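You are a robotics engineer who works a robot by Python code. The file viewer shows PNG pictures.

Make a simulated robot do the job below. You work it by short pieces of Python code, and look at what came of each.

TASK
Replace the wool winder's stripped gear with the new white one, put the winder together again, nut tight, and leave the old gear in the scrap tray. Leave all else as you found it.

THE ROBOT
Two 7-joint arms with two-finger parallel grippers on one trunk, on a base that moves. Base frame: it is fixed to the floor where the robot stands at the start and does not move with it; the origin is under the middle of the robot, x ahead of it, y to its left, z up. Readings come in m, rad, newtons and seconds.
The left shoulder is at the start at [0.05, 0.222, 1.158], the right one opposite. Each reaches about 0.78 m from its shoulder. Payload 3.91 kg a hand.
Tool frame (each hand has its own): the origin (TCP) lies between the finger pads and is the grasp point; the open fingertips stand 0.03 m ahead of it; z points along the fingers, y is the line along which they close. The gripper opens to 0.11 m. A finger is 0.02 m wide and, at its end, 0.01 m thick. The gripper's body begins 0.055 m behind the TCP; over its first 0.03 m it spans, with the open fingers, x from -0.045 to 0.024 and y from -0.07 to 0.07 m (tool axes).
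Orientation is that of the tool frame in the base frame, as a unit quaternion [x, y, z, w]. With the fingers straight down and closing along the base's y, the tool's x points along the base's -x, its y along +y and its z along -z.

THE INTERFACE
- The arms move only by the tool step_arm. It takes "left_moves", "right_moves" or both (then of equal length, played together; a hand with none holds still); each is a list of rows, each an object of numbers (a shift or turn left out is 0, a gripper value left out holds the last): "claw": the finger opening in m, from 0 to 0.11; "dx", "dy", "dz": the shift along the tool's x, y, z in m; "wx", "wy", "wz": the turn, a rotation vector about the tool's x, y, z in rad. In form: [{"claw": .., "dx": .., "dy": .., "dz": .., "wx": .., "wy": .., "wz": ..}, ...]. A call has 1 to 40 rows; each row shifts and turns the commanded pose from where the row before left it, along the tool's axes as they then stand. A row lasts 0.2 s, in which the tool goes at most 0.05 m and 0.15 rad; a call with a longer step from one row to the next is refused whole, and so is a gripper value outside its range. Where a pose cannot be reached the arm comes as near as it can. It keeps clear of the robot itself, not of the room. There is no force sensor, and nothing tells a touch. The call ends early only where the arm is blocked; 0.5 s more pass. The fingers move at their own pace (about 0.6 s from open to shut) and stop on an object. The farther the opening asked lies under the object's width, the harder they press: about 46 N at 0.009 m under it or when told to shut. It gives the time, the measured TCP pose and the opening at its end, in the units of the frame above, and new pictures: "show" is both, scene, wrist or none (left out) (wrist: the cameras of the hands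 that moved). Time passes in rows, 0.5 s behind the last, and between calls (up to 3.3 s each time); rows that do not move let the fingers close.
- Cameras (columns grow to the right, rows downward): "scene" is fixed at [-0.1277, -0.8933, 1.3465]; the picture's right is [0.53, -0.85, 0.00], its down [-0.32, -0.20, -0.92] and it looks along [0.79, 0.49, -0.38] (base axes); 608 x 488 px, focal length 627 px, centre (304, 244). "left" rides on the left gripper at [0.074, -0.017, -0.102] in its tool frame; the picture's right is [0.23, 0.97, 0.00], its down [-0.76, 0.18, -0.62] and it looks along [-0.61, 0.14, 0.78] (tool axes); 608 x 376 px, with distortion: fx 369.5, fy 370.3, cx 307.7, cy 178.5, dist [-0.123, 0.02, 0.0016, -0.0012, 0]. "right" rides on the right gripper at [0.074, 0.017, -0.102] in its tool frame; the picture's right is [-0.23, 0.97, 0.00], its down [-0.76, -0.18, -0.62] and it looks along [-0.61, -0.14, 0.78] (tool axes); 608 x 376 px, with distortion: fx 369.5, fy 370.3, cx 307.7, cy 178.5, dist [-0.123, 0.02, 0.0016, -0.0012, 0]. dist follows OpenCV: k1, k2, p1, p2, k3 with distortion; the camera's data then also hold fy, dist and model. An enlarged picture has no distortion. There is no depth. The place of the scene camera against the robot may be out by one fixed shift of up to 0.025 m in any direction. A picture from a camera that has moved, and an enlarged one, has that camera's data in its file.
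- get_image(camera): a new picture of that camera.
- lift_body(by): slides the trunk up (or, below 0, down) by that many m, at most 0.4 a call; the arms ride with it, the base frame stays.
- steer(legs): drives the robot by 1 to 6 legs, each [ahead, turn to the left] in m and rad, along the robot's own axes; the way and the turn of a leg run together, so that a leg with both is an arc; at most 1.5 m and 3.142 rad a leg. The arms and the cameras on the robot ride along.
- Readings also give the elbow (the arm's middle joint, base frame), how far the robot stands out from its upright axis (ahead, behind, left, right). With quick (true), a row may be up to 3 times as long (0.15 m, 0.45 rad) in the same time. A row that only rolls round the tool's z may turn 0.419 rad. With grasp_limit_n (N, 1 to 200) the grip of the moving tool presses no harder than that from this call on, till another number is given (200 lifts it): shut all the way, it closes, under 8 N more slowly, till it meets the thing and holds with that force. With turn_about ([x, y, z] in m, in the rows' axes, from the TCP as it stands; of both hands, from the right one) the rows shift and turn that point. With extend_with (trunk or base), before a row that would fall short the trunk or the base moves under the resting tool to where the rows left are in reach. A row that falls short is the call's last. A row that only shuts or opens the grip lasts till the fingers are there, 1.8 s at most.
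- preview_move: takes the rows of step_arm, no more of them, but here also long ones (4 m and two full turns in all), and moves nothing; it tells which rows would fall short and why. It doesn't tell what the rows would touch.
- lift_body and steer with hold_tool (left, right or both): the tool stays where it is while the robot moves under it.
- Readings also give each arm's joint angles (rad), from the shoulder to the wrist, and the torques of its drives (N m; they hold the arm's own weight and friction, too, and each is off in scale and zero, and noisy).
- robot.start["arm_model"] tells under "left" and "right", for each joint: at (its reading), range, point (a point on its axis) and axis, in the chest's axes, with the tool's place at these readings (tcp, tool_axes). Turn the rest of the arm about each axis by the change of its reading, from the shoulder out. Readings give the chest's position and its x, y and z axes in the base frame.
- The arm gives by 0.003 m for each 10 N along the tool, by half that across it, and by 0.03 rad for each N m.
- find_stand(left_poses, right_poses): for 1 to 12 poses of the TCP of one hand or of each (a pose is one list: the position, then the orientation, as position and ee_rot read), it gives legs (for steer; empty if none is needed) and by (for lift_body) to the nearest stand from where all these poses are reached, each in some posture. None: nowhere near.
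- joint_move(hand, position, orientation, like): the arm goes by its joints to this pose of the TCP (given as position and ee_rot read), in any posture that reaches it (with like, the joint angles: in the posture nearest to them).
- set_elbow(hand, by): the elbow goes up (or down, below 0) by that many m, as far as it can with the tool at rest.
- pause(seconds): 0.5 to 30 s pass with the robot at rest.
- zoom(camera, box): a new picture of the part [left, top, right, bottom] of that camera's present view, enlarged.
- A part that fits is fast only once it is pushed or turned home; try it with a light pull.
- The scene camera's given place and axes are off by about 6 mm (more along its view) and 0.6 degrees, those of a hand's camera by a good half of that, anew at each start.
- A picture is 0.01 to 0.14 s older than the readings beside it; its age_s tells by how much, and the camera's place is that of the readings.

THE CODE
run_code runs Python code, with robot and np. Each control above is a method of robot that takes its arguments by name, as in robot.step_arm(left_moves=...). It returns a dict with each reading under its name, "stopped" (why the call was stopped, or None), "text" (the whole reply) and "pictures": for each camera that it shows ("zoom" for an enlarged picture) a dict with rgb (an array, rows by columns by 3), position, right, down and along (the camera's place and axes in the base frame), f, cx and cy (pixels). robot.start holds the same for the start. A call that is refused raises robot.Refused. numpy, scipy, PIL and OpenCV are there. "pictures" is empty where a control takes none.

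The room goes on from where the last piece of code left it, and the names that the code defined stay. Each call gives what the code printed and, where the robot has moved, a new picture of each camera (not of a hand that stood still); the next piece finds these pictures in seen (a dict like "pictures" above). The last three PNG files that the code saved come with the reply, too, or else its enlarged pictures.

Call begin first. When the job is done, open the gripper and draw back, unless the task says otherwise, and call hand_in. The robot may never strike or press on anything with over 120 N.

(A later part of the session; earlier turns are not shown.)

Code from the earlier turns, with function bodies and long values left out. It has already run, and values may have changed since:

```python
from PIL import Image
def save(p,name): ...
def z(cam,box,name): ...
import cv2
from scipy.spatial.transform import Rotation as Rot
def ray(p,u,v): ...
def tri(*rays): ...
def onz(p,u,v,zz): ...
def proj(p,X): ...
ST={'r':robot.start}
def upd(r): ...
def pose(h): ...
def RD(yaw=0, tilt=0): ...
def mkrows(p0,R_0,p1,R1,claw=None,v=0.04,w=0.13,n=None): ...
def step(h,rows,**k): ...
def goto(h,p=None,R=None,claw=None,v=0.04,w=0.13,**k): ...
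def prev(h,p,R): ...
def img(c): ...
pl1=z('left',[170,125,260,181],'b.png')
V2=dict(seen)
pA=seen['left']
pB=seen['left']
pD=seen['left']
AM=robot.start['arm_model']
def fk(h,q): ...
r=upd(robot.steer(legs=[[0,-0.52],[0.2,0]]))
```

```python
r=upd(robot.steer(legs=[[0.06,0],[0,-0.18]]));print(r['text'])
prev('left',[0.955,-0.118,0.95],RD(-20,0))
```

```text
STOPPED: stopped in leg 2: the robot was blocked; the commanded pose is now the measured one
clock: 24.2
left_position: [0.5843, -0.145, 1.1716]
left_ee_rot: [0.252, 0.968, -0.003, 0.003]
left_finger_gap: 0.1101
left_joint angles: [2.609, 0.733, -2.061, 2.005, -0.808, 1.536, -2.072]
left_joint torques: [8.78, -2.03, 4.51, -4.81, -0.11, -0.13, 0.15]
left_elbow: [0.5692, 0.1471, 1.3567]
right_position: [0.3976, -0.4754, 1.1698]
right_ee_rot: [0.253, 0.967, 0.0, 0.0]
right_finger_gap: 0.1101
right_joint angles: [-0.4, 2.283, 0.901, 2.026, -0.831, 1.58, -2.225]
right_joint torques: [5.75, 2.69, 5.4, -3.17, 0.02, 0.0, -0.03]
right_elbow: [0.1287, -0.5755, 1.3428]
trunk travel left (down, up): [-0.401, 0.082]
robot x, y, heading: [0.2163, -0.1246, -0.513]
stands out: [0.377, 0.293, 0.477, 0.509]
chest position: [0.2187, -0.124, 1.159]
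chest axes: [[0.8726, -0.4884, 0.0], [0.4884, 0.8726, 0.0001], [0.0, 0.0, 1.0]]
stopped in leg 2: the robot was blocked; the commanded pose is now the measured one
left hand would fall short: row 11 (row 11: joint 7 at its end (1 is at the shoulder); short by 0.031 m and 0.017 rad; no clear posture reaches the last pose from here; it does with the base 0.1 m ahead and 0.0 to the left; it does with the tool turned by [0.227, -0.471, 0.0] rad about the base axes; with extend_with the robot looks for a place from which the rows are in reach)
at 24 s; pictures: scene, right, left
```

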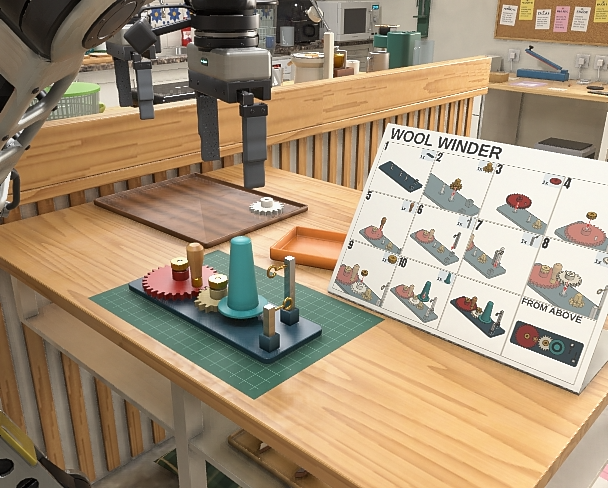

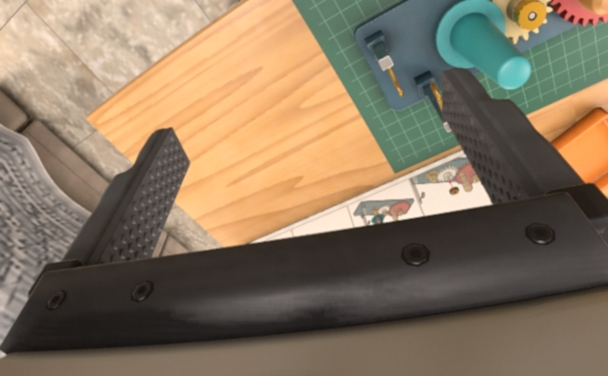

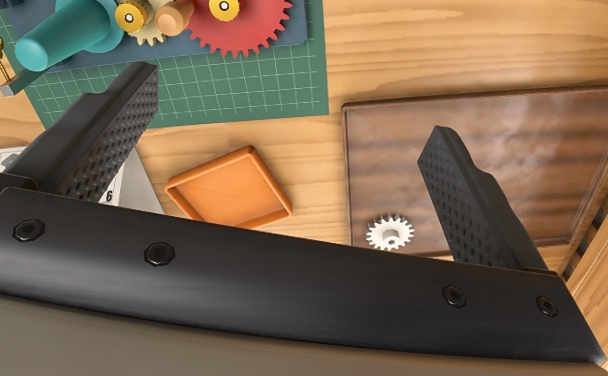

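```python
V3=dict(seen)
goto('left',[0.42,-0.02,1.15],RD(-75,30))
```

```text
left at [ 0.4486 -0.0394  1.1535] err [ 28.6 -19.4   3.5] rot err [-4.59 -3.41  7.74] gap 0.1101 q [2.625, 0.771, -1.854, 2.384, -0.431, 1.752, -2.36]
at 26 s; pictures: scene, left
```

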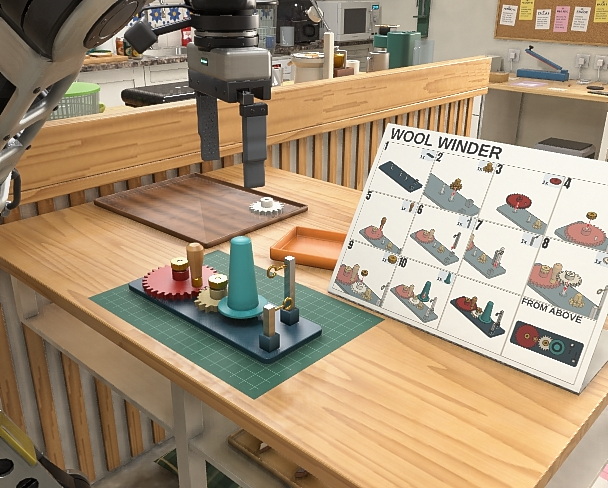

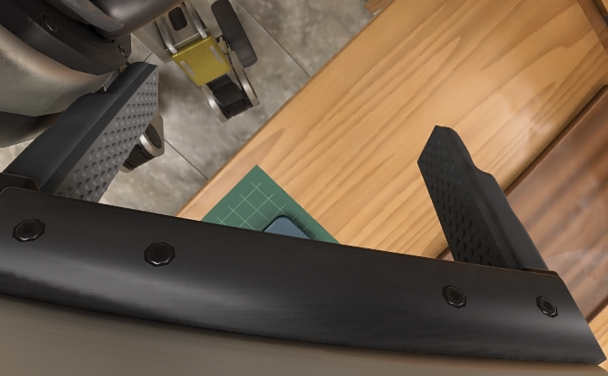

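```python
pE=seen['left']
# move earlier views into the present robot frame
def tr(p,r):
    c=np.array(r['chest position']);A=np.array(r['chest axes']).T
    q=dict(p);q['position']=A.T@(np.array(p['position'])-[c[0],c[1],0])
    for k in ['right','down','along']:q[k]=A.T@np.array(p[k])
    return q
pEr=tr(pE,ST['r'])
print('knee inner',tri(ray(pEr,222,121),ray(pD,228,77),ray(V2['left'],289,117)))
print('knee outer',tri(ray(pEr,258,103),ray(pD,251,42),ray(V2['left'],320,122)))
print('yellow',tri(ray(pEr,198,87),ray(pD,178,47),ray(pB,284,192)))
print(ST['r']['text'])
sc=seen['scene']
z('scene',[0,270,280,488],'a.png')
z('left',[100,0,400,186],'b.png')
```

```text
knee inner (array([0.1675, 0.0744, 0.4469]), [0.0064, 0.0031, 0.0059])
knee outer (array([0.1672, 0.1585, 0.4278]), [0.0022, 0.0046, 0.0026])
yellow (array([0.0867, 0.0859, 0.5998]), [0.0047, 0.0046, 0.0014])
clock: 26.0
left_position: [0.4486, -0.0394, 1.1535]
left_ee_rot: [0.538, 0.816, 0.13, -0.169]
left_finger_gap: 0.1101
left_joint angles: [2.625, 0.771, -1.854, 2.384, -0.431, 1.752, -2.36]
left_joint torques: [6.13, -2.12, 2.67, -5.09, 0.24, 0.25, 0.19]
left_elbow: [0.5663, 0.1577, 1.3563]
left hand out of reach, approached as far as the arm can: row 7 (row 7: the arm would meet the robot's body; short by 0.011 m and 0.052 rad)
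right_position: [0.3975, -0.4753, 1.1699]
right_ee_rot: [0.253, 0.967, 0.0, 0.0]
right_finger_gap: 0.1101
right_joint angles: [-0.4, 2.283, 0.901, 2.026, -0.831, 1.581, -2.224]
right_joint torques: [5.48, 3.19, 5.43, -3.31, 0.01, -0.01, -0.04]
right_elbow: [0.1276, -0.5744, 1.3412]
left joints allow a turn about the tool's z of: [0.0, -1.396]
trunk travel left (down, up): [-0.401, 0.082]
robot x, y, heading: [0.2163, -0.1246, -0.513]
stands out: [0.377, 0.293, 0.481, 0.509]
chest position: [0.2189, -0.124, 1.1591]
chest axes: [[0.8726, -0.4884, -0.0001], [0.4884, 0.8726, -0.0001], [0.0001, 0.0, 1.0]]
at 26 s; pictures: a.png, b.png
```

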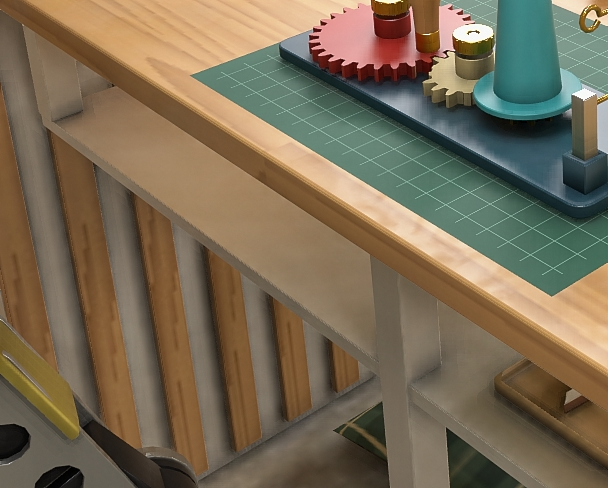

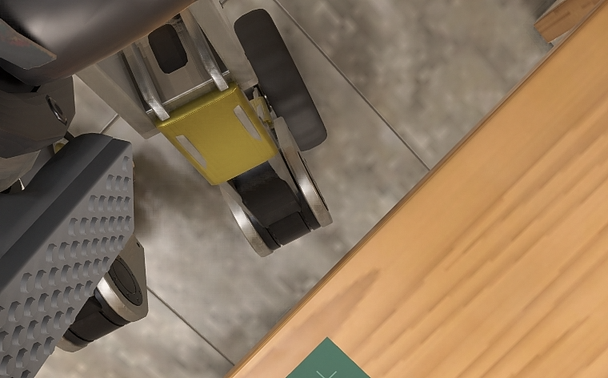

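```python
goto('left',[0.55,-0.12,1.17],RD(-50,10))
goto('right',[0.36,-0.50,1.17],RD(-10,0))
goto('left',[0.55,-0.24,1.13],RD(-40,15))
def ortho(p,zz,x0,x1,y0,y1,res=0.0005):
    # picture up = +x, left = +y
    xs=np.arange(x1,x0,-res);ys=np.arange(y1,y0,-res)
    X,Y=np.meshgrid(xs,ys,indexing='ij')
    uv=proj(p,np.stack([X.ravel(),Y.ravel(),np.full(X.size,zz)],1)).reshape(X.shape+(2,)).astype(np.float32)
    return cv2.remap(p['rgb'],uv[...,0],uv[...,1],cv2.INTER_CUBIC)
Image.fromarray(ortho(img('left'),0.87,0.37,0.77,-0.57,-0.09,0.0006)).save('a.png')
```

```text
left at [ 0.552  -0.1209  1.1686] err [ 2.  -0.9 -1.4] rot err [0.2  0.01 0.51] gap 0.1101 q [2.538, 0.745, -1.972, 2.033, -0.71, 1.688, -2.351]
right at [ 0.3601 -0.4997  1.1702] err [0.1 0.3 0.2] rot err [0.   0.   0.13] gap 0.1101 q [-0.36, 2.101, 0.916, 2.089, -0.892, 1.709, -2.58]
left at [ 0.5474 -0.2421  1.1306] err [-2.6 -2.1  0.6] rot err [ 0.32  0.18 -0.25] gap 0.1101 q [2.335, 0.332, -1.995, 1.7, -0.651, 1.553, -2.211]
at 29 s; pictures: scene, right, left, a.png
```

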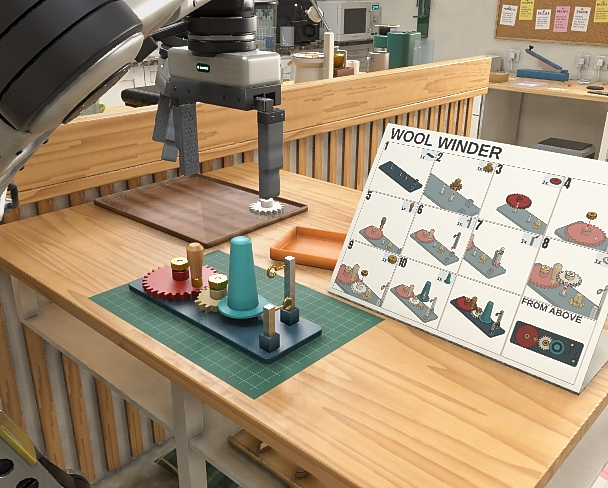

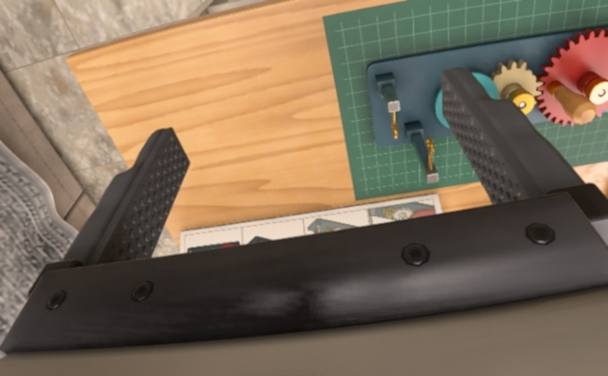

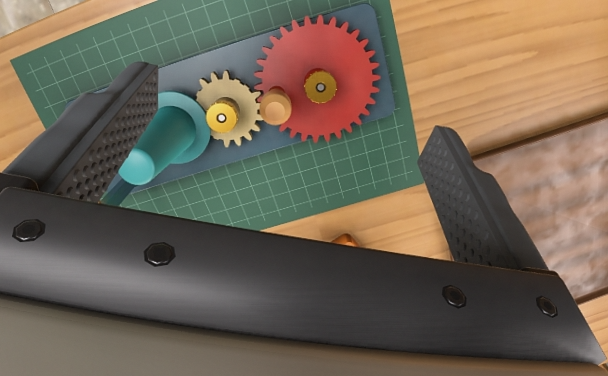

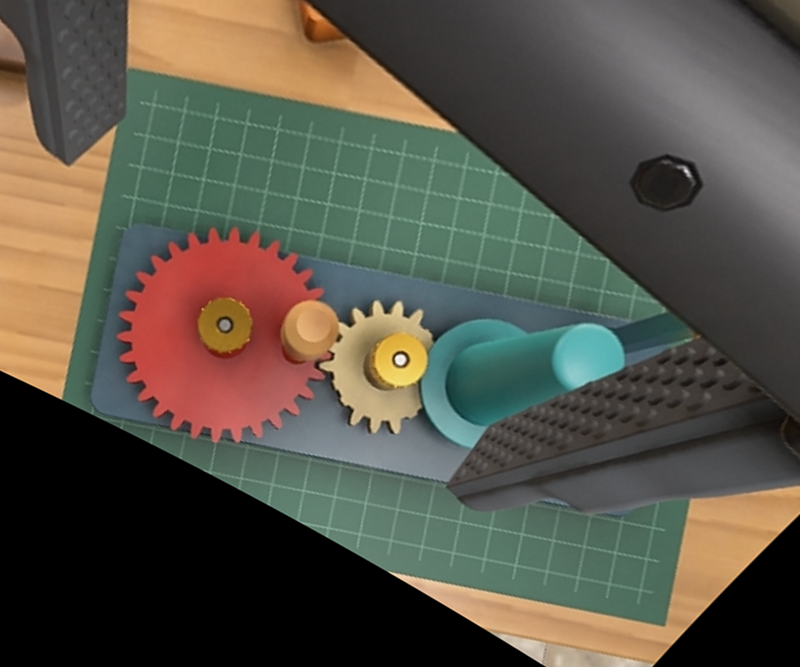

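```python
VIEWS=[]
def grab(h,tag=''):
    p=img(h);tiles=[]
    boxes=[[0,0,304,188],[152,0,456,188],[304,0,608,188],[152,80,456,268]] if h!='scene' else [[80,240,240,368],[200,270,360,398],[240,240,400,368]]
    for b in boxes:
        tiles.append(robot.zoom(camera=h,box=b)['pictures']['zoom'])
    v=dict(cam=h,p=p,tiles=tiles,tag=tag,pose=pose(h) if h!='scene' else None)
    VIEWS.append(v);return v
grab('left');grab('right');grab('scene')
out=[]
for P,yaw,t in [([0.56,-0.27,1.12],-80,10),([0.52,-0.22,1.10],-10,0),([0.55,-0.30,1.12],20,10),([0.52,-0.25,1.10],-45,0)]:
    goto('left',P,RD(yaw,t));robot.pause(seconds=0.5);out.append(grab('left')['p']['rgb'])
Image.fromarray(np.vstack([np.hstack(out[:2]),np.hstack(out[2:])])).save('a.png')
```

```text
left at [ 0.5608 -0.2699  1.1201] err [0.8 0.1 0.1] rot err [-0.23  0.08  0.03] gap 0.1101 q [2.236, 0.269, -1.88, 1.656, -0.88, 1.599, -2.789]
left at [ 0.5213 -0.2191  1.0993] err [ 1.3  0.9 -0.7] rot err [-0.36 -0.2   0.24] gap 0.1101 q [2.555, 0.394, -2.108, 2.082, -0.768, 1.171, -1.541]
left at [ 0.5493 -0.2994  1.1213] err [-0.7  0.6  1.3] rot err [ 0.19  0.28 -0.13] gap 0.1101 q [2.435, 0.223, -2.145, 1.67, -0.548, 1.232, -1.279]
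left at [ 0.5201 -0.2501  1.0981] err [ 0.1 -0.1 -1.9] rot err [ 0.02 -0.26 -0.18] gap 0.1101 q [2.398, 0.34, -1.972, 1.976, -0.862, 1.26, -2.065]
at 39 s; pictures: scene, left, a.png
```

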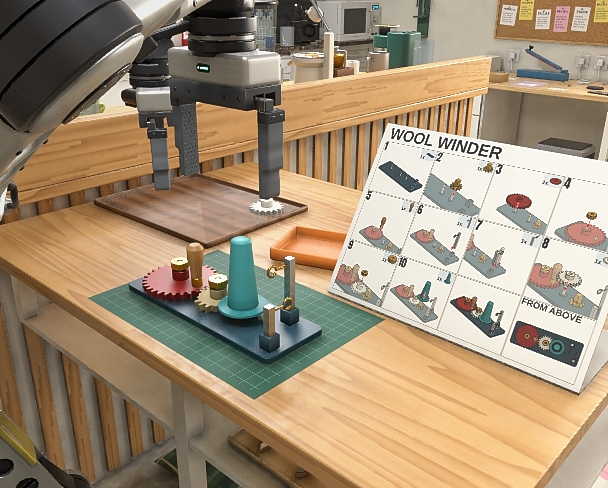

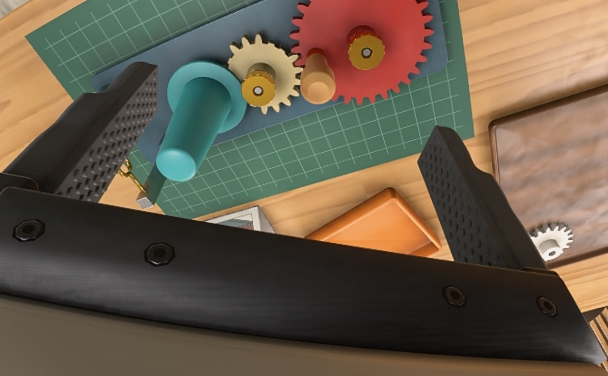

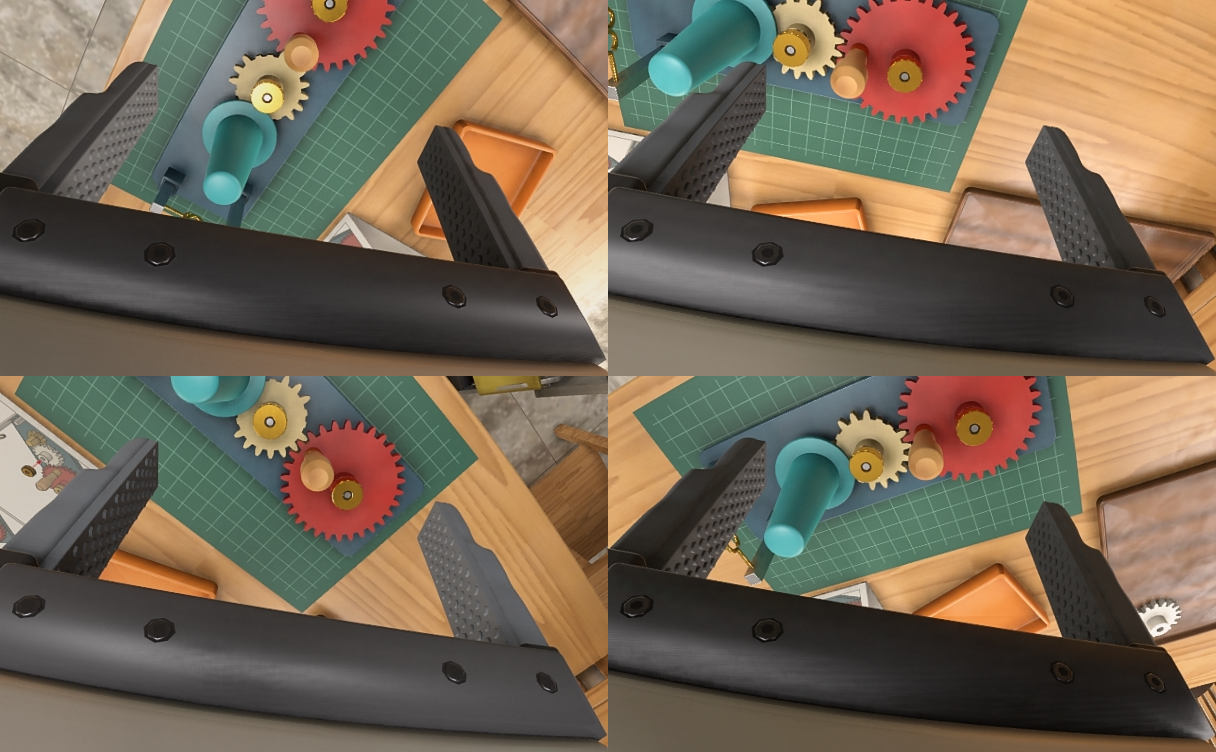

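```python
L=[v['p'] for v in VIEWS if v['cam']=='left']
print('nut',tri(ray(L[0],221,118),ray(L[1],267,98),ray(L[2],182,51),ray(L[3],270,46),ray(L[4],258,91)))
print('red',tri(ray(L[0],320,87),ray(L[1],329,4),ray(L[2],296,76),ray(L[3],347,119),ray(L[4],366,53)))
print('D',tri(ray(L[1],501,18),ray(L[2],342,193),ray(L[3],303,236),ray(L[4],474,138)))
print('A',tri(ray(L[0],10,60),ray(L[4],25,35)))
goto('left',[0.62,-0.03,1.15],RD(-40,0))
out=[]
for P,yaw,t in [([0.50,-0.36,1.12],0,10),([0.52,-0.38,1.12],40,10),([0.50,-0.38,1.10],80,0),([0.48,-0.30,1.10],-25,0)]:
    goto('right',P,RD(yaw,t));robot.pause(seconds=0.5);out.append(grab('right')['p']['rgb'])
Image.fromarray(np.vstack([np.hstack(out[:2]),np.hstack(out[2:])])).save('a.png')
```

```text
nut (array([ 0.5523, -0.3214,  0.902 ]), [0.002, 0.0027, 0.0027, 0.0031, 0.0015])
red (array([ 0.5718, -0.2251,  0.8997]), [0.0023, 0.0031, 0.0026, 0.0032, 0.0007])
D (array([ 0.7474, -0.1627,  0.8458]), [0.0036, 0.0021, 0.0014, 0.0007])
A (array([ 0.3848, -0.5138,  0.8315]), [0.001, 0.001])
left at [ 0.619  -0.0308  1.1506] err [-1.  -0.8  0.6] rot err [-0.39  0.26  0.01] gap 0.1101 q [2.634, 1.176, -2.077, 2.131, -0.986, 1.785, -2.41]
right at [ 0.4672 -0.392   1.1317] err [-32.8 -32.   11.7] rot err [-0.19 -2.08 -2.17] gap 0.1101 q [-1.037, 2.564, 1.491, 1.861, -0.983, 1.745, -2.318]
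right at [ 0.4699 -0.3928  1.1321] err [-50.1 -12.8  12.1] rot err [  0.87  -2.46 -41.6 ] gap 0.1101 q [-1.037, 2.557, 1.491, 1.862, -0.986, 1.74, -2.332]
right at [ 0.4703 -0.3936  1.1302] err [-29.7 -13.6  30.2] rot err [ -4.46   5.89 -74.16] gap 0.1101 q [-1.038, 2.56, 1.482, 1.871, -1.004, 1.723, -2.456]
right at [ 0.4734 -0.39    1.1255] err [ -6.6 -90.   25.5] rot err [ 1.86  6.23 29.1 ] gap 0.1101 q [-1.124, 2.56, 1.578, 1.874, -1.049, 1.768, -2.386]
at 46 s; pictures: scene, right, left, a.png
```

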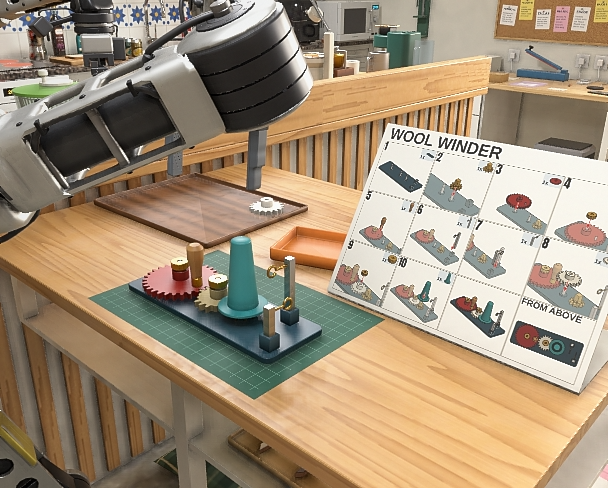

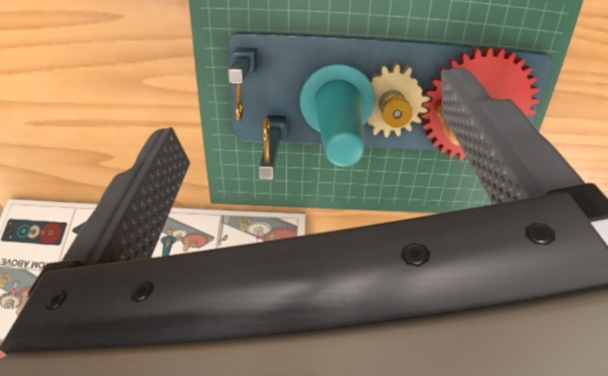

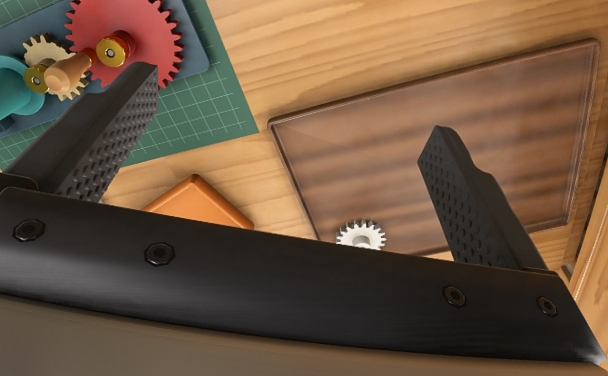

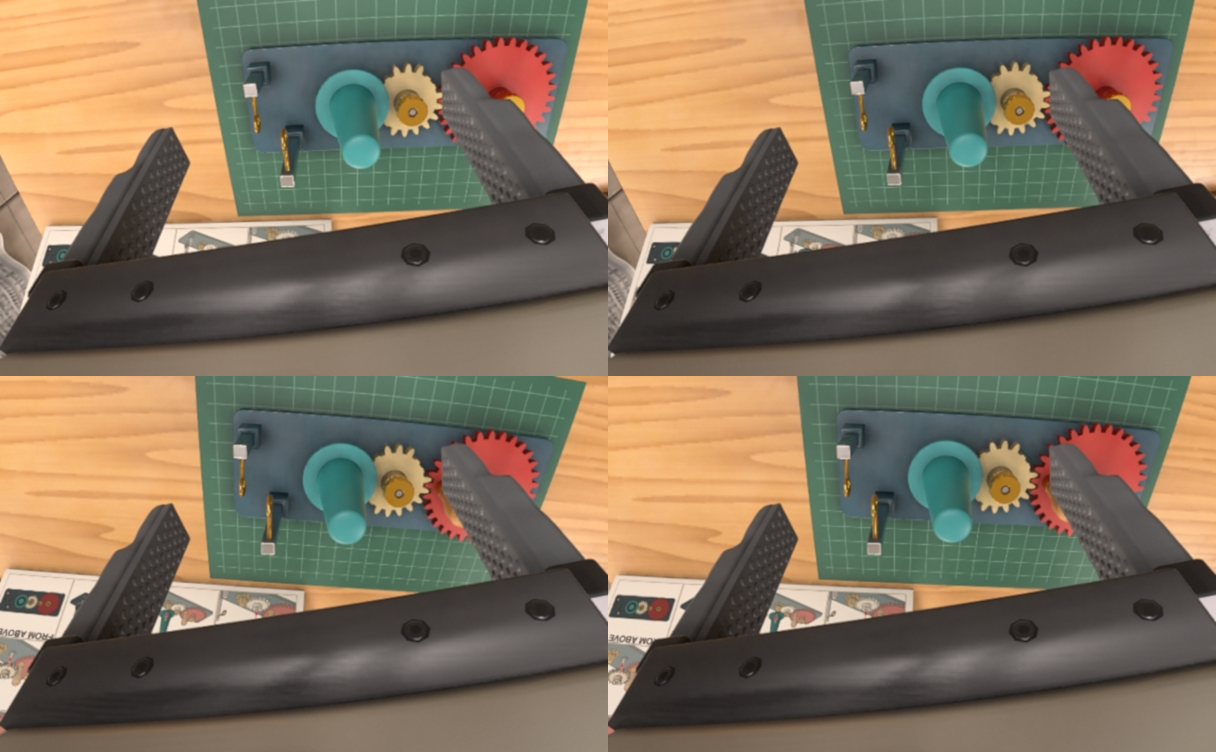

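```python
_goto=goto
def goto(h,p=None,R=None,claw=None,v=0.04,w=0.13,strict=True,**k):
    r=_goto(h,p,R,claw,v,w,**k)
    if strict and (r.get('stopped') or 'out of reach' in r['text']):
        print([l for l in r['text'].split('\n') if 'reach' in l or 'stopp' in l]);raise RuntimeError('move fell short')
    return r
goto('right',[0.33,-0.52,1.19],RD(-20,0))
try:
    r=upd(robot.joint_move(hand='right',position=[0.36,-0.48,1.19],orientation=list(RD(0,0).as_quat()),like=[2.3,0.6,-1.9,2.0,-0.8,1.6,-2.0]));print(r['text'])
except robot.Refused as e: print(e)
```

```text
right at [ 0.3282 -0.5179  1.1916] err [-1.8  2.1  1.6] rot err [-0.06 -0.34 -0.04] gap 0.1101 q [-0.545, 1.941, 1.253, 2.07, -0.929, 1.95, -2.361]
clock: 53.8
left_position: [0.6194, -0.0308, 1.1506]
left_ee_rot: [0.341, 0.94, -0.002, -0.001]
left_finger_gap: 0.1101
left_joint angles: [2.623, 1.175, -2.065, 2.129, -0.99, 1.791, -2.407]
left_joint torques: [7.57, -4.3, 4.75, -3.5, -0.1, -0.14, 0.14]
left_elbow: [0.5647, 0.243, 1.2676]
right_position: [0.3603, -0.4797, 1.1902]
right_ee_rot: [-0.003, 1.0, 0.002, 0.0]
right_finger_gap: 0.1101
right_joint angles: [2.398, 1.063, -1.688, 2.068, -0.906, 1.895, -2.56]
right_joint torques: [5.21, -4.03, 5.53, -2.78, -0.06, 0.06, -0.06]
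right_elbow: [0.1269, -0.6153, 1.2752]
trunk travel left (down, up): [-0.401, 0.082]
robot x, y, heading: [0.2163, -0.1246, -0.513]
stands out: [0.353, 0.293, 0.558, 0.536]
chest position: [0.2174, -0.1244, 1.1574]
chest axes: [[0.8726, -0.4884, 0.0], [0.4884, 0.8726, 0.0001], [0.0, 0.0, 1.0]]
at 54 s; pictures: scene, right
```

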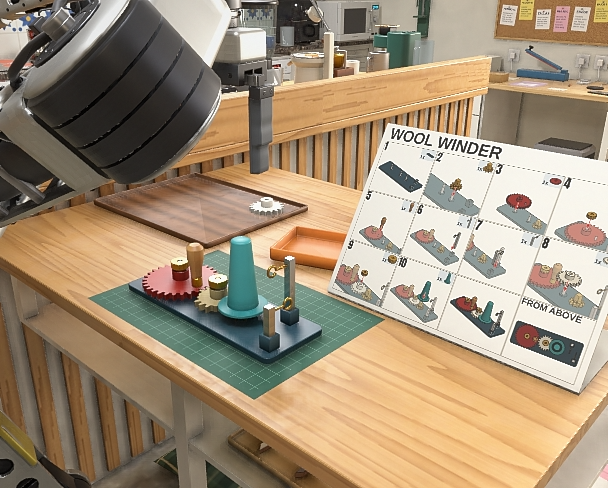

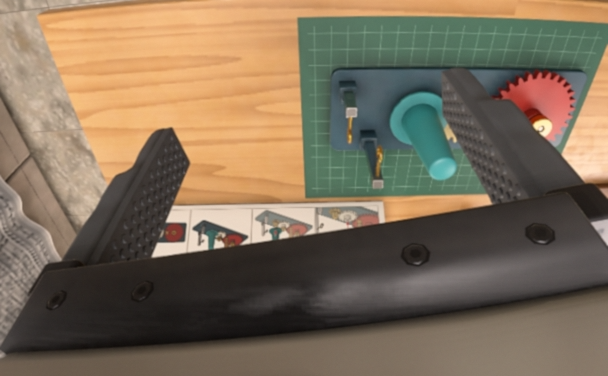

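```python
out=[]
for P,yaw,t in [([0.50,-0.35,1.12],0,10),([0.51,-0.31,1.11],-40,0),([0.52,-0.33,1.12],-90,5),([0.56,-0.35,1.11],-150,0)]:
    goto('right',P,RD(yaw,t));robot.pause(seconds=0.5);out.append(grab('right')['p']['rgb'])
Image.fromarray(np.vstack([np.hstack(out[:2]),np.hstack(out[2:])])).save('a.png')
```

```text
right at [ 0.5005 -0.3519  1.1178] err [ 0.5 -1.9 -2.2] rot err [-0.13  0.21 -0.22] gap 0.1101 q [2.161, 0.377, -1.784, 1.735, -0.906, 1.641, -2.367]
right at [ 0.5105 -0.3094  1.1111] err [0.5 0.6 1.1] rot err [-0.12 -0.32 -0.39] gap 0.1101 q [2.311, 0.304, -1.885, 1.845, -0.904, 1.358, -1.592]
right at [ 0.5198 -0.3296  1.12  ] err [-0.2  0.4  0. ] rot err [0.11 0.08 0.08] gap 0.1101 q [2.407, 0.33, -2.039, 1.792, -0.74, 1.274, -0.93]
right at [ 0.5602 -0.3519  1.1095] err [ 0.2 -1.9 -0.5] rot err [-0.25  0.05  0.13] gap 0.1101 q [2.475, 0.15, -2.253, 1.628, -0.635, 1.222, -0.065]
at 63 s; pictures: scene, right, a.png
```

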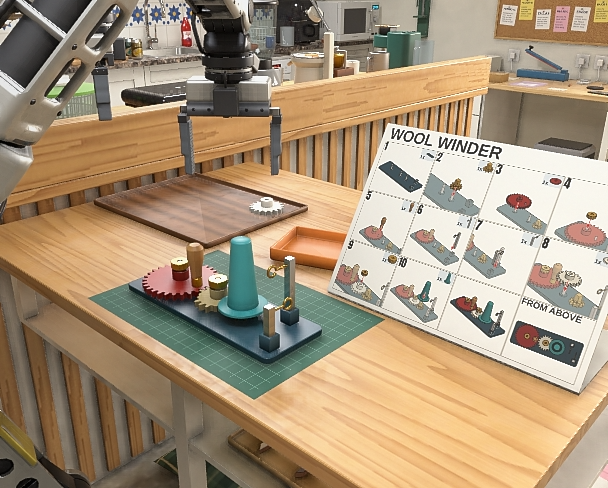

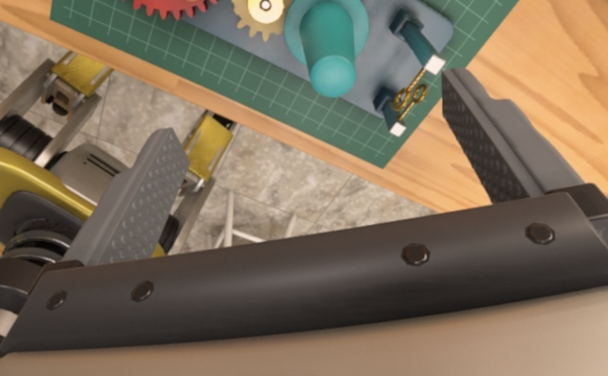

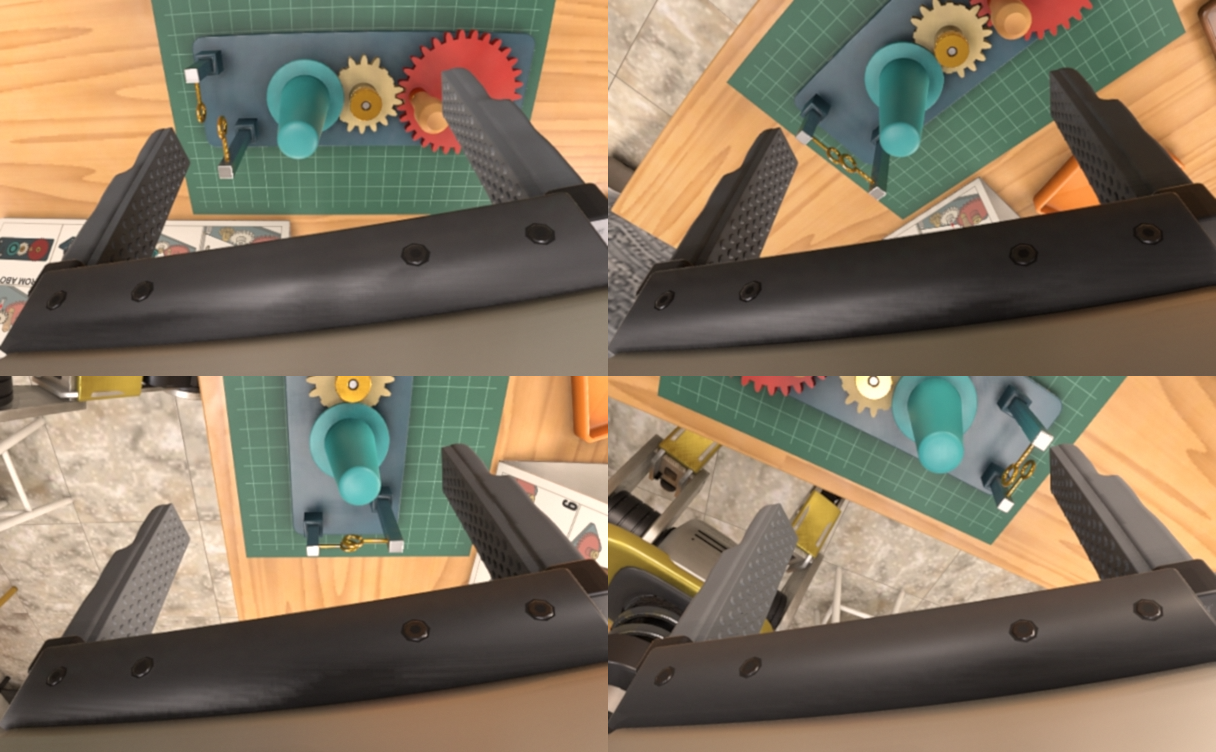

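```python
MAT=dict(o=np.array([0.567,-0.337,0.845]),R=Rot.from_euler('z',-10.5,degrees=True))
def orthoM(p,M=None,res=0.0005,hx=0.16,hy=0.22,zz=0,cx=0,cy=0):
    M=M or MAT
    xs=cx+hx-res*np.arange(int(round(2*hx/res)));ys=cy+hy-res*np.arange(int(round(2*hy/res)))
    X,Y=np.meshgrid(xs,ys,indexing='ij')
    W=M['R'].apply(np.stack([X.ravel(),Y.ravel(),np.full(X.size,zz)],1))+M['o']
    Xc=W-np.array(p['position']);zc=Xc@np.array(p['along']);x=Xc@np.array(p['right'])/zc;y=Xc@np.array(p['down'])/zc
    bad=(zc<0.02)|(x*x+y*y>1.6)
    if p.get('dist') is not None:
        k1,k2,p1,p2,k3=p['dist'];r2=x*x+y*y;f=1+k1*r2+k2*r2*r2
        x,y=x*f+2*p1*x*y+p2*(r2+2*x*x),y*f+p1*(r2+2*y*y)+2*p2*x*y
    u=x*p['f']+p['cx'];v=y*p.get('fy',p['f'])+p['cy'];u[bad]=-10
    return cv2.remap(p['rgb'],u.reshape(X.shape).astype(np.float32),v.reshape(X.shape).astype(np.float32),cv2.INTER_LINEAR)
print([(i,v['cam']) for i,v in enumerate(VIEWS)])
Image.fromarray(orthoM(VIEWS[0]['p'])).save('a.png')
Image.fromarray(orthoM(VIEWS[11]['p'])).save('b.png')
Image.fromarray(orthoM(VIEWS[2]['p'])).save('c.png')
print({k:v for k,v in VIEWS[0]['tiles'][0].items() if k!='rgb'},{k:v for k,v in VIEWS[0]['p'].items() if k!='rgb'})
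```

```text
[(0, 'left'), (1, 'right'), (2, 'scene'), (3, 'left'), (4, 'left'), (5, 'left'), (6, 'left'), (7, 'right'), (8, 'right'), (9, 'right'), (10, 'right'), (11, 'right'), (12, 'right'), (13, 'right'), (14, 'right')]
{'position': array([ 0.5017, -0.2265,  1.2488]), 'right': array([0.4602, 0.8858, 0.0597]), 'down': array([ 0.8019, -0.4436,  0.4002]), 'along': array([ 0.3809, -0.1364, -0.9145]), 'f': 652.4, 'cx': 614.5, 'cy': 358.9, 'age_s': 0.034} {'position': array([ 0.5017, -0.2265,  1.2488]), 'right': array([0.4602, 0.8858, 0.0597]), 'down': array([ 0.8019, -0.4436,  0.4002]), 'along': array([ 0.3809, -0.1364, -0.9145]), 'f': 369.5, 'cx': 307.7, 'cy': 178.5, 'fy': 370.3, 'dist': array([-0.123 ,  0.02  ,  0.0016, -0.0012,  0.    ]), 'model': 'radial', 'age_s': 0.034}
at 63 s; pictures: a.png, b.png, c.png
```

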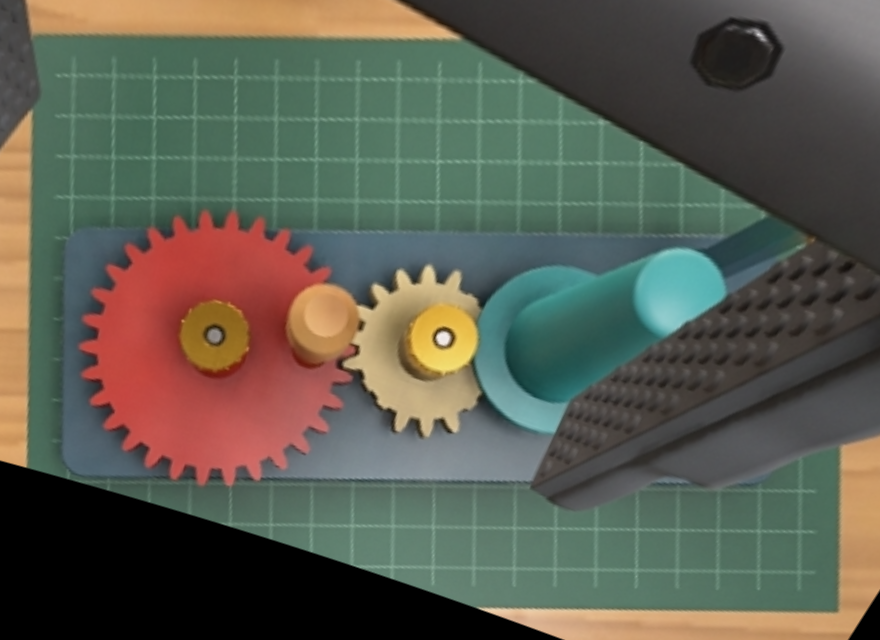

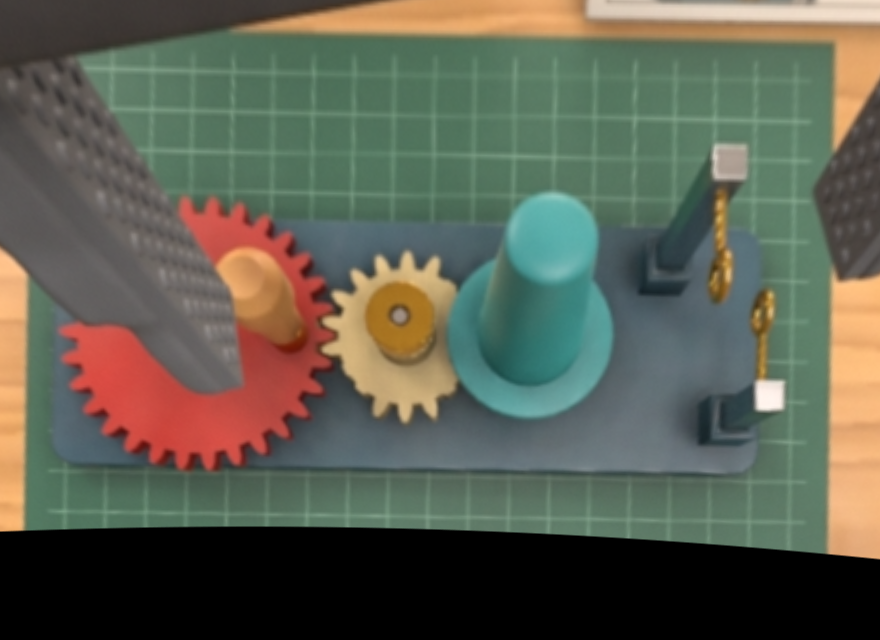

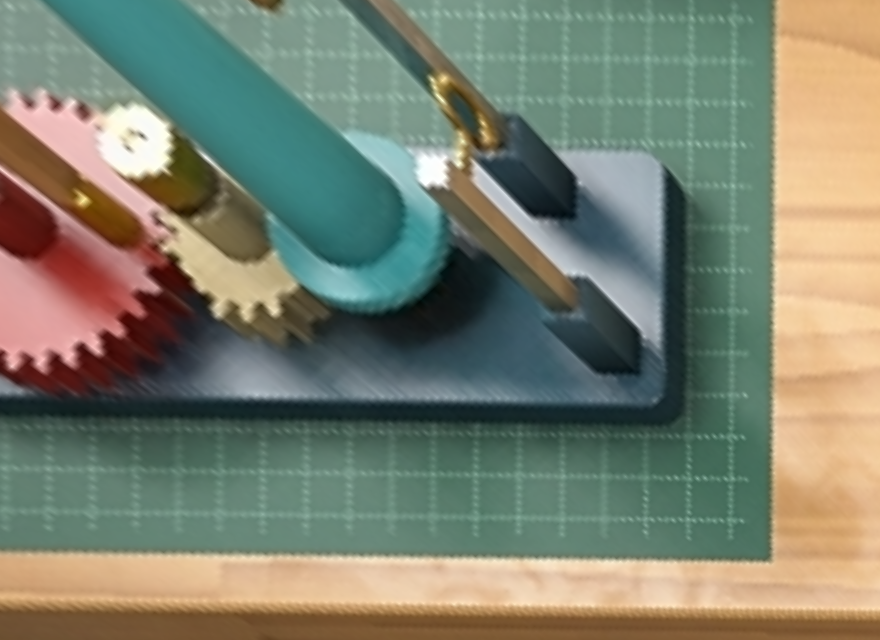

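```python
from scipy.optimize import least_squares
from scipy import ndimage as ndi
MAT=dict(o=np.array([0.5665,-0.334,0.85]),R=Rot.from_euler('z',-11,degrees=True))
IDM=dict(o=np.zeros(3),R=Rot.identity())
def camRt(p):
    A=np.stack([p['right'],p['down'],p['along']],1)
    return Rot.from_matrix(A),np.array(p['position'],float)
def withpose(p,R,t):
    q=dict(p);A=R.as_matrix();q['right'],q['down'],q['along']=A[:,0],A[:,1],A[:,2];q['position']=np.array(t);return q
def pc(p):  # pixel-index convention
    if p.get('_pc'):return p
    q=dict(p);q['_pc']=True
    if p.get('dist') is None: q['cx']=p['cx']-0.5;q['cy']=p['cy']-0.5
    return q
def crossings(p,srch=8,res=0.0005):
    # p: camera with pose in mat frame
    O=orthoM(p,IDM,res).astype(np.float32);g=O.mean(2)
    green=(O[...,1]>O[...,0]*1.12)&(O[...,1]>O[...,2]*1.06)&(O[...,1]>35)
    bad=ndi.uniform_filter(1.0-green,19)
    lg=np.log(g+5)
    rx=-ndi.gaussian_filter(lg,(1.5,4),order=(2,0));ry=-ndi.gaussian_filter(lg,(4,1.5),order=(0,2))
    out=[]
    for i in range(-6,7):
        for j in range(-9,10):
            r=int(round((0.16-i*0.02)/res));c=int(round((0.22-j*0.02)/res))
            if bad[r,c]>0.03:continue
            a=rx[r-srch:r+srch+1,c-8:c+9].mean(1);b=ry[r-8:r+9,c-srch:c+srch+1].mean(0)
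            ia,ib=a.argmax(),b.argmax()
            if min(ia,ib)<1 or max(ia,ib)>2*srch-1 or min(a[ia],b[ib])<0.006:continue
            f=lambda a,k:k+0.5*(a[k-1]-a[k+1])/(a[k-1]-2*a[k]+a[k+1])-srch
            P=np.array([i*0.02-f(a,ia)*res,j*0.02-f(b,ib)*res,0])
            R,t=camRt(p);d=R.inv().apply(P-t)
            out.append([i*0.02,j*0.02,0,d[0]/d[2],d[1]/d[2]])
    return np.array(out).reshape(-1,5)
def pnp(tiles,R,t,first=14):
    for s in (first,6,4):
        C=np.vstack([crossings(withpose(pc(q),R,t),s) for q in tiles])
        if len(C)<8: return None
        def res(x):
            d=(R*Rot.from_rotvec(x[:3])).inv().apply(C[:,:3]-t-x[3:])
            return ((d[:,:2]/d[:,2:]-C[:,3:])*d[:,2:]).ravel()*1000
        o=least_squares(res,np.zeros(6),loss='cauchy',f_scale=1.0 if s==first else 0.15,x_scale=[1,1,1,.3,.3,.3])
        R=R*Rot.from_rotvec(o.x[:3]);t=t+o.x[3:]
    e=np.linalg.norm(o.fun.reshape(-1,2),axis=1)
    return dict(R=R,t=t,C=C[e<0.4],n=len(C),med=np.median(e))
def toMat(R,t,M=None):
    M=M or MAT;return M['R'].inv()*R,M['R'].inv().apply(t-M['o'])
for k,v in enumerate(VIEWS):
    R,t=toMat(*camRt(v['p']))
    if v['cam']=='scene':
        K=np.array([[627.4,0,304],[0,627.4,244],[0,0,1]])
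        ok,rv,tv=cv2.solvePnP(np.array([[-.14,-.2,0],[-.14,.2,0],[.14,-.2,0],[.14,.2,0]]),np.array([[255,399.5],[89,298],[384,319],[218,250.]]),K,None,flags=cv2.SOLVEPNP_IPPE)
        R=Rot.from_rotvec(rv.ravel()).inv();t=-R.apply(tv.ravel())
    v['pnp']=o=pnp(v['tiles'],R,t)
    R,t=toMat(*camRt(v['p']))
    if o: print(k,v['cam'],o['n'],len(o['C']),round(o['med'],3),'dt cam',R.inv().apply(o['t']-t)*1000,'dr',np.degrees((R.inv()*o['R']).as_rotvec()))
    else: print(k,'fail')
```

```text
0 left 154 154 0.047 dt cam [-1.6721 -0.0194  2.0761] dr [-0.0456  0.1423 -0.2041]
1 right 141 141 0.043 dt cam [-3.1568 -1.1994 -2.5426] dr [-0.0165 -0.1361 -0.3542]
2 scene 135 135 0.008 dt cam [-2.5836 14.3908  2.2802] dr [-0.213   0.3848 -0.3593]
3 left 174 174 0.042 dt cam [-2.565   2.5902  4.6071] dr [ 0.1201  0.1442 -0.2967]
4 left 138 138 0.042 dt cam [ 0.1639 -1.9403  0.5433] dr [ 0.0177  0.153  -0.2379]
5 left 164 164 0.042 dt cam [ 2.5246 -2.7168 -0.5363] dr [ 0.0336  0.1683 -0.2053]
6 left 194 194 0.053 dt cam [-2.1686  1.1703  1.156 ] dr [-0.0283  0.1768 -0.3262]
7 right 174 174 0.048 dt cam [-1.9105 -1.7607 -3.4326] dr [-0.0433 -0.1078 -0.4563]
8 right 182 182 0.055 dt cam [-1.3352 -0.25   -2.4259] dr [-0.0705 -0.1173 -0.4364]
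9 right 188 188 0.053 dt cam [-1.6701 -2.0462 -3.9969] dr [-0.0753 -0.0301 -0.4394]
10 right 192 192 0.054 dt cam [-2.9184 -1.8795 -2.9415] dr [-0.0065 -0.0171 -0.3142]
11 right 170 170 0.053 dt cam [-1.4172 -1.1537 -3.6696] dr [ 0.0097 -0.0842 -0.4403]
12 right 172 172 0.042 dt cam [-3.3446  0.6595 -2.2683] dr [ 0.0402 -0.1839 -0.4577]
13 right 125 125 0.049 dt cam [-1.9418  3.5713  0.7858] dr [ 0.0073 -0.1883 -0.4108]
14 right 91 91 0.028 dt cam [1.7784 5.8644 1.5582] dr [-0.0389 -0.0501 -0.2973]
at 63 s; pictures: none, as the robot has not moved
```

```python
XC={}
def handeye(views,verbose=True):
    global MAT
    W=[v for v in views if v['cam']!='scene' and v.get('pnp')]
    def un(x):
        return dict(o=x[:3],R=Rot.from_rotvec([0,0,x[3]])),{'left':(Rot.from_rotvec(x[4:7]),x[7:10]),'right':(Rot.from_rotvec(x[10:13]),x[13:16])}
    def res(x):
        M,X=un(x);e=[]
        for v in W:
            Rr,t=camRt(v['p']);Rx,tx=X[v['cam']]
            R1=Rr*Rx;t1=t+Rr.apply(tx)
            R2=M['R']*v['pnp']['R'];t2=M['R'].apply(v['pnp']['t'])+M['o']
            D=R2*R1.inv();tcp=v['pose'][0]
            e+=list((D.apply(tcp-t1)+t2-tcp)*1000/0.5)+list(np.degrees(D.as_rotvec())/0.1)
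        return np.array(e+list(x[7:10]/0.003)+list(x[13:16]/0.003))
    x0=np.zeros(16);x0[:3]=MAT['o'];x0[3]=MAT['R'].as_rotvec()[2]
    o=least_squares(res,x0,x_scale=0.01)
    MAT,X=un(o.x);XC.update(X)
    if verbose:
        print(MAT['o'],np.degrees(o.x[3]))
        for h in X:print(h,np.degrees(X[h][0].as_rotvec()),X[h][1]*1000)
        E=o.fun[:-6].reshape(-1,6)*[.5,.5,.5,.1,.1,.1]
        for v,e in zip(W,E):print(v['cam'],e.round(2))
        print('sd',np.sqrt(np.diag(np.linalg.inv(o.jac.T@o.jac)))*1000)
handeye(VIEWS)
```

```text
[ 0.5708 -0.3316  0.8507] -11.04598048474869
left [ 0.0166  0.1342 -0.2149] [2.3839 2.4738 2.5712]
right [-0.0212 -0.127  -0.3627] [ 1.383   1.903  -1.9678]
left [ 0.43 -0.03 -0.06 -0.02 -0.06 -0.06]
right [-0.21 -0.52 -0.8   0.    0.   -0.06]
left [ 0.21 -0.31 -1.33  0.08  0.07  0.03]
left [-0.21 -0.   -0.48  0.    0.   -0.02]
left [-0.91 -0.69  0.9   0.02  0.03 -0.04]
left [ 0.45 -0.39  1.   -0.05 -0.02  0.07]
right [-0.33  0.33  0.19 -0.04 -0.01  0.04]
right [ 1.63  0.36  0.08 -0.04 -0.04  0.02]
right [-0.42  0.23  0.44  0.04 -0.06  0.07]
right [-0.1  -0.94 -0.47  0.12 -0.   -0.03]
right [0.19 0.64 0.77 0.01 0.03 0.04]
right [-0.35  0.57  0.03 -0.01  0.12 -0.01]
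right [ 0.25  0.43 -0.66  0.04  0.07 -0.04]
right [-0.65  0.3   0.4  -0.1  -0.01 -0.05]
sd [0.2112 0.2195 1.314  2.035  0.7823 1.3177 1.8894 0.3471 0.7679 1.1234
 0.583  1.2685 1.7852 0.3284 0.7676 1.0993]
at 63 s; pictures: none, as the robot has not moved
```

```python
def mp(v,q=None):
    q=q or v['p'];return withpose(pc(q),v['pnp']['R'],v['pnp']['t'])
Lv=[mp(VIEWS[i]) for i in (0,3,4,5,6)]
Rv=[mp(VIEWS[i]) for i in (11,12,13,14)]
print('nut',tri(ray(Lv[0],221,118),ray(Lv[1],267,98),ray(Lv[2],182,51),ray(Lv[3],270,46),ray(Lv[4],258,91),ray(Rv[0],366,105),ray(Rv[1],344,50),ray(Rv[2],353,8),ray(Rv[3],265,5)))
print('red',tri(ray(Lv[0],320,87),ray(Lv[1],329,4),ray(Lv[2],296,76),ray(Lv[3],347,119),ray(Lv[4],366,53)))
print('post',tri(ray(Rv[0],226,172),ray(Rv[2],396,171),ray(Rv[3],435,64)),tri(ray(Rv[0],192,75),ray(Rv[2],313,174),ray(Rv[3],398,129)))
print('cone',tri(ray(Rv[0],298,139),ray(Rv[1],291,139),ray(Rv[2],360,110),ray(Rv[3],333,77),ray(Lv[1],222,189),ray(Lv[4],176,165)))
print('handle',tri(ray(Lv[0],276,106),ray(Lv[1],301,54),ray(Lv[2],240,83),ray(Lv[3],316,99),ray(Lv[4],318,90)))
SC=VIEWS[2]['pnp']
def zs(box,name=None):
    q=robot.zoom(camera='scene',box=box)['pictures']['zoom']
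    if name: save(q,name)
    return withpose(pc(q),SC['R'],SC['t'])
s1=zs([170,235,275,325],'a.png')
```

```text
nut (array([-0.0183,  0.0097,  0.0562]), [0.0005, 0.0001, 0.0008, 0.0003, 0.0002, 0.0006, 0.0011, 0.0003, 0.0004])
red (array([-0.0182,  0.1058,  0.0554]), [0.0004, 0.0001, 0.0002, 0.0004, 0.0003])
post (array([ 0.018 , -0.1108,  0.1155]), [0.0004, 0.0005, 0.0003]) (array([-0.0541, -0.1413,  0.0735]), [0.0001, 0.0004, 0.0004])
cone (array([-0.0185, -0.0474,  0.1355]), [0.0006, 0.0006, 0.0007, 0.0001, 0.0006, 0.0002])
handle (array([-0.0184,  0.0634,  0.0915]), [0.0029, 0.0005, 0.0007, 0.0017, 0.0016])
at 63 s; pictures: a.png
```

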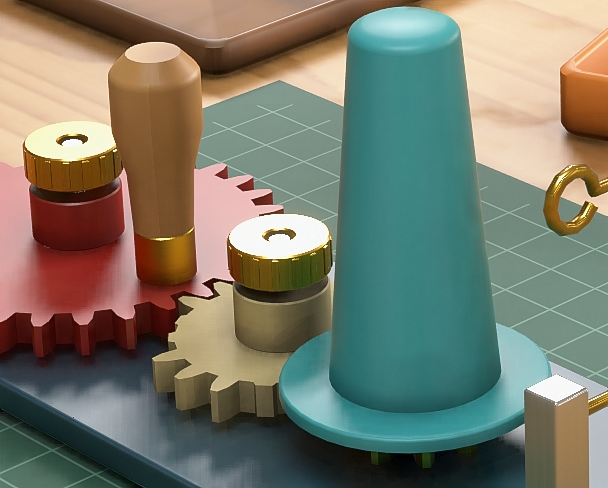

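```python
def circ(c,r,zz,n=120):
    a=np.linspace(0,2*np.pi,n);return np.stack([c[0]+r*np.cos(a),c[1]+r*np.sin(a),np.full(n,zz)],1)
def over(p,curves,name=None,sc=1.5,col=(255,0,255)):
    im=cv2.resize(p['rgb'],None,fx=sc,fy=sc,interpolation=cv2.INTER_CUBIC).copy()
    for c in curves:
        uv=(proj(p,c)+0.5)*sc-0.5
        for q in uv: cv2.circle(im,(int(round(q[0]*16)),int(round(q[1]*16))),12,col,-1,cv2.LINE_AA,4)
    if name: Image.fromarray(im).save(name)
    return im
def axis_pt(p,u,v,c):
    # point where the ray passes nearest a vertical axis: radius, height
    o,d=ray(p,u,v);s=((np.array(c[:2])-o[:2])@d[:2])/(d[:2]@d[:2]);X=o+s*d
    return round(float(np.linalg.norm(X[:2]-c[:2]))*1000,2),round(float(X[2])*1000,2)
def front_z(p,u,v,c,r):
    o,d=ray(p,u,v);m=o[:2]-np.array(c[:2]);a=d[:2]@d[:2];b=m@d[:2];cc=m@m-r*r
    s=(-b-np.sqrt(b*b-a*cc))/a;return round(float((o+s*d)[2])*1000,2)
N=np.array([-0.0183,0.0098]);CN=np.array([-0.0183,-0.0462])
for n,(u,v) in dict(nutL=(227,245),nutR=(333,245),nutc=(280,236),hubL=(234,320),hubR=(331,310)).items():print(n,axis_pt(s1,u,v,N))
print('nut bottom',front_z(s1,280,291,N,.014),'nut top',front_z(s1,280,259,N,.0135),'hub top',front_z(s1,282,304,N,.013),'hub bot',front_z(s1,282,351,N,.013))
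for n,(u,v) in dict(tL=(346,45),tR=(464,42),mL=(338,200),mR=(481,200),bL=(329,375),bR=(501,370),fL=(279,390)).items():print(n,axis_pt(s1,u,v,CN))
print('flange top',front_z(s1,418,445,CN,.035),'bot',front_z(s1,418,455,CN,.035))
over(s1,[circ(N,.014,.0575,60),circ(N,.014,.0475,60),circ(N,.013,.043,60),circ(N,.013,.028,60),circ(N,.04,.028),circ(N,.04,.018),circ(CN,.035,.036),circ(CN,.022,.036),circ(CN,.014,.134,50)],'a.png')
over(mp(VIEWS[0],VIEWS[0]['tiles'][3]),[circ(N,.014,.0575,60),circ(N,.013,.028,60),circ(N,.04,.028),circ(CN,.035,.036),circ(CN,.022,.036),circ(CN,.014,.134,50)],'b.png',2);
```

```text
nutL (14.5, 54.52)
nutR (15.63, 52.64)
nutc (0.65, 56.32)
hubL (13.69, 30.37)
hubR (14.26, 31.76)
nut bottom 45.72 nut top 55.56 hub top 41.05 hub bot 26.01
tL (14.69, 132.39)
tR (16.81, 132.18)
mL (18.52, 86.83)
mR (20.36, 85.27)
bL (23.02, 33.32)
bR (24.81, 32.66)
fL (36.99, 29.81)
flange top 29.07 bot 26.0
at 63 s; pictures: a.png, b.png
```

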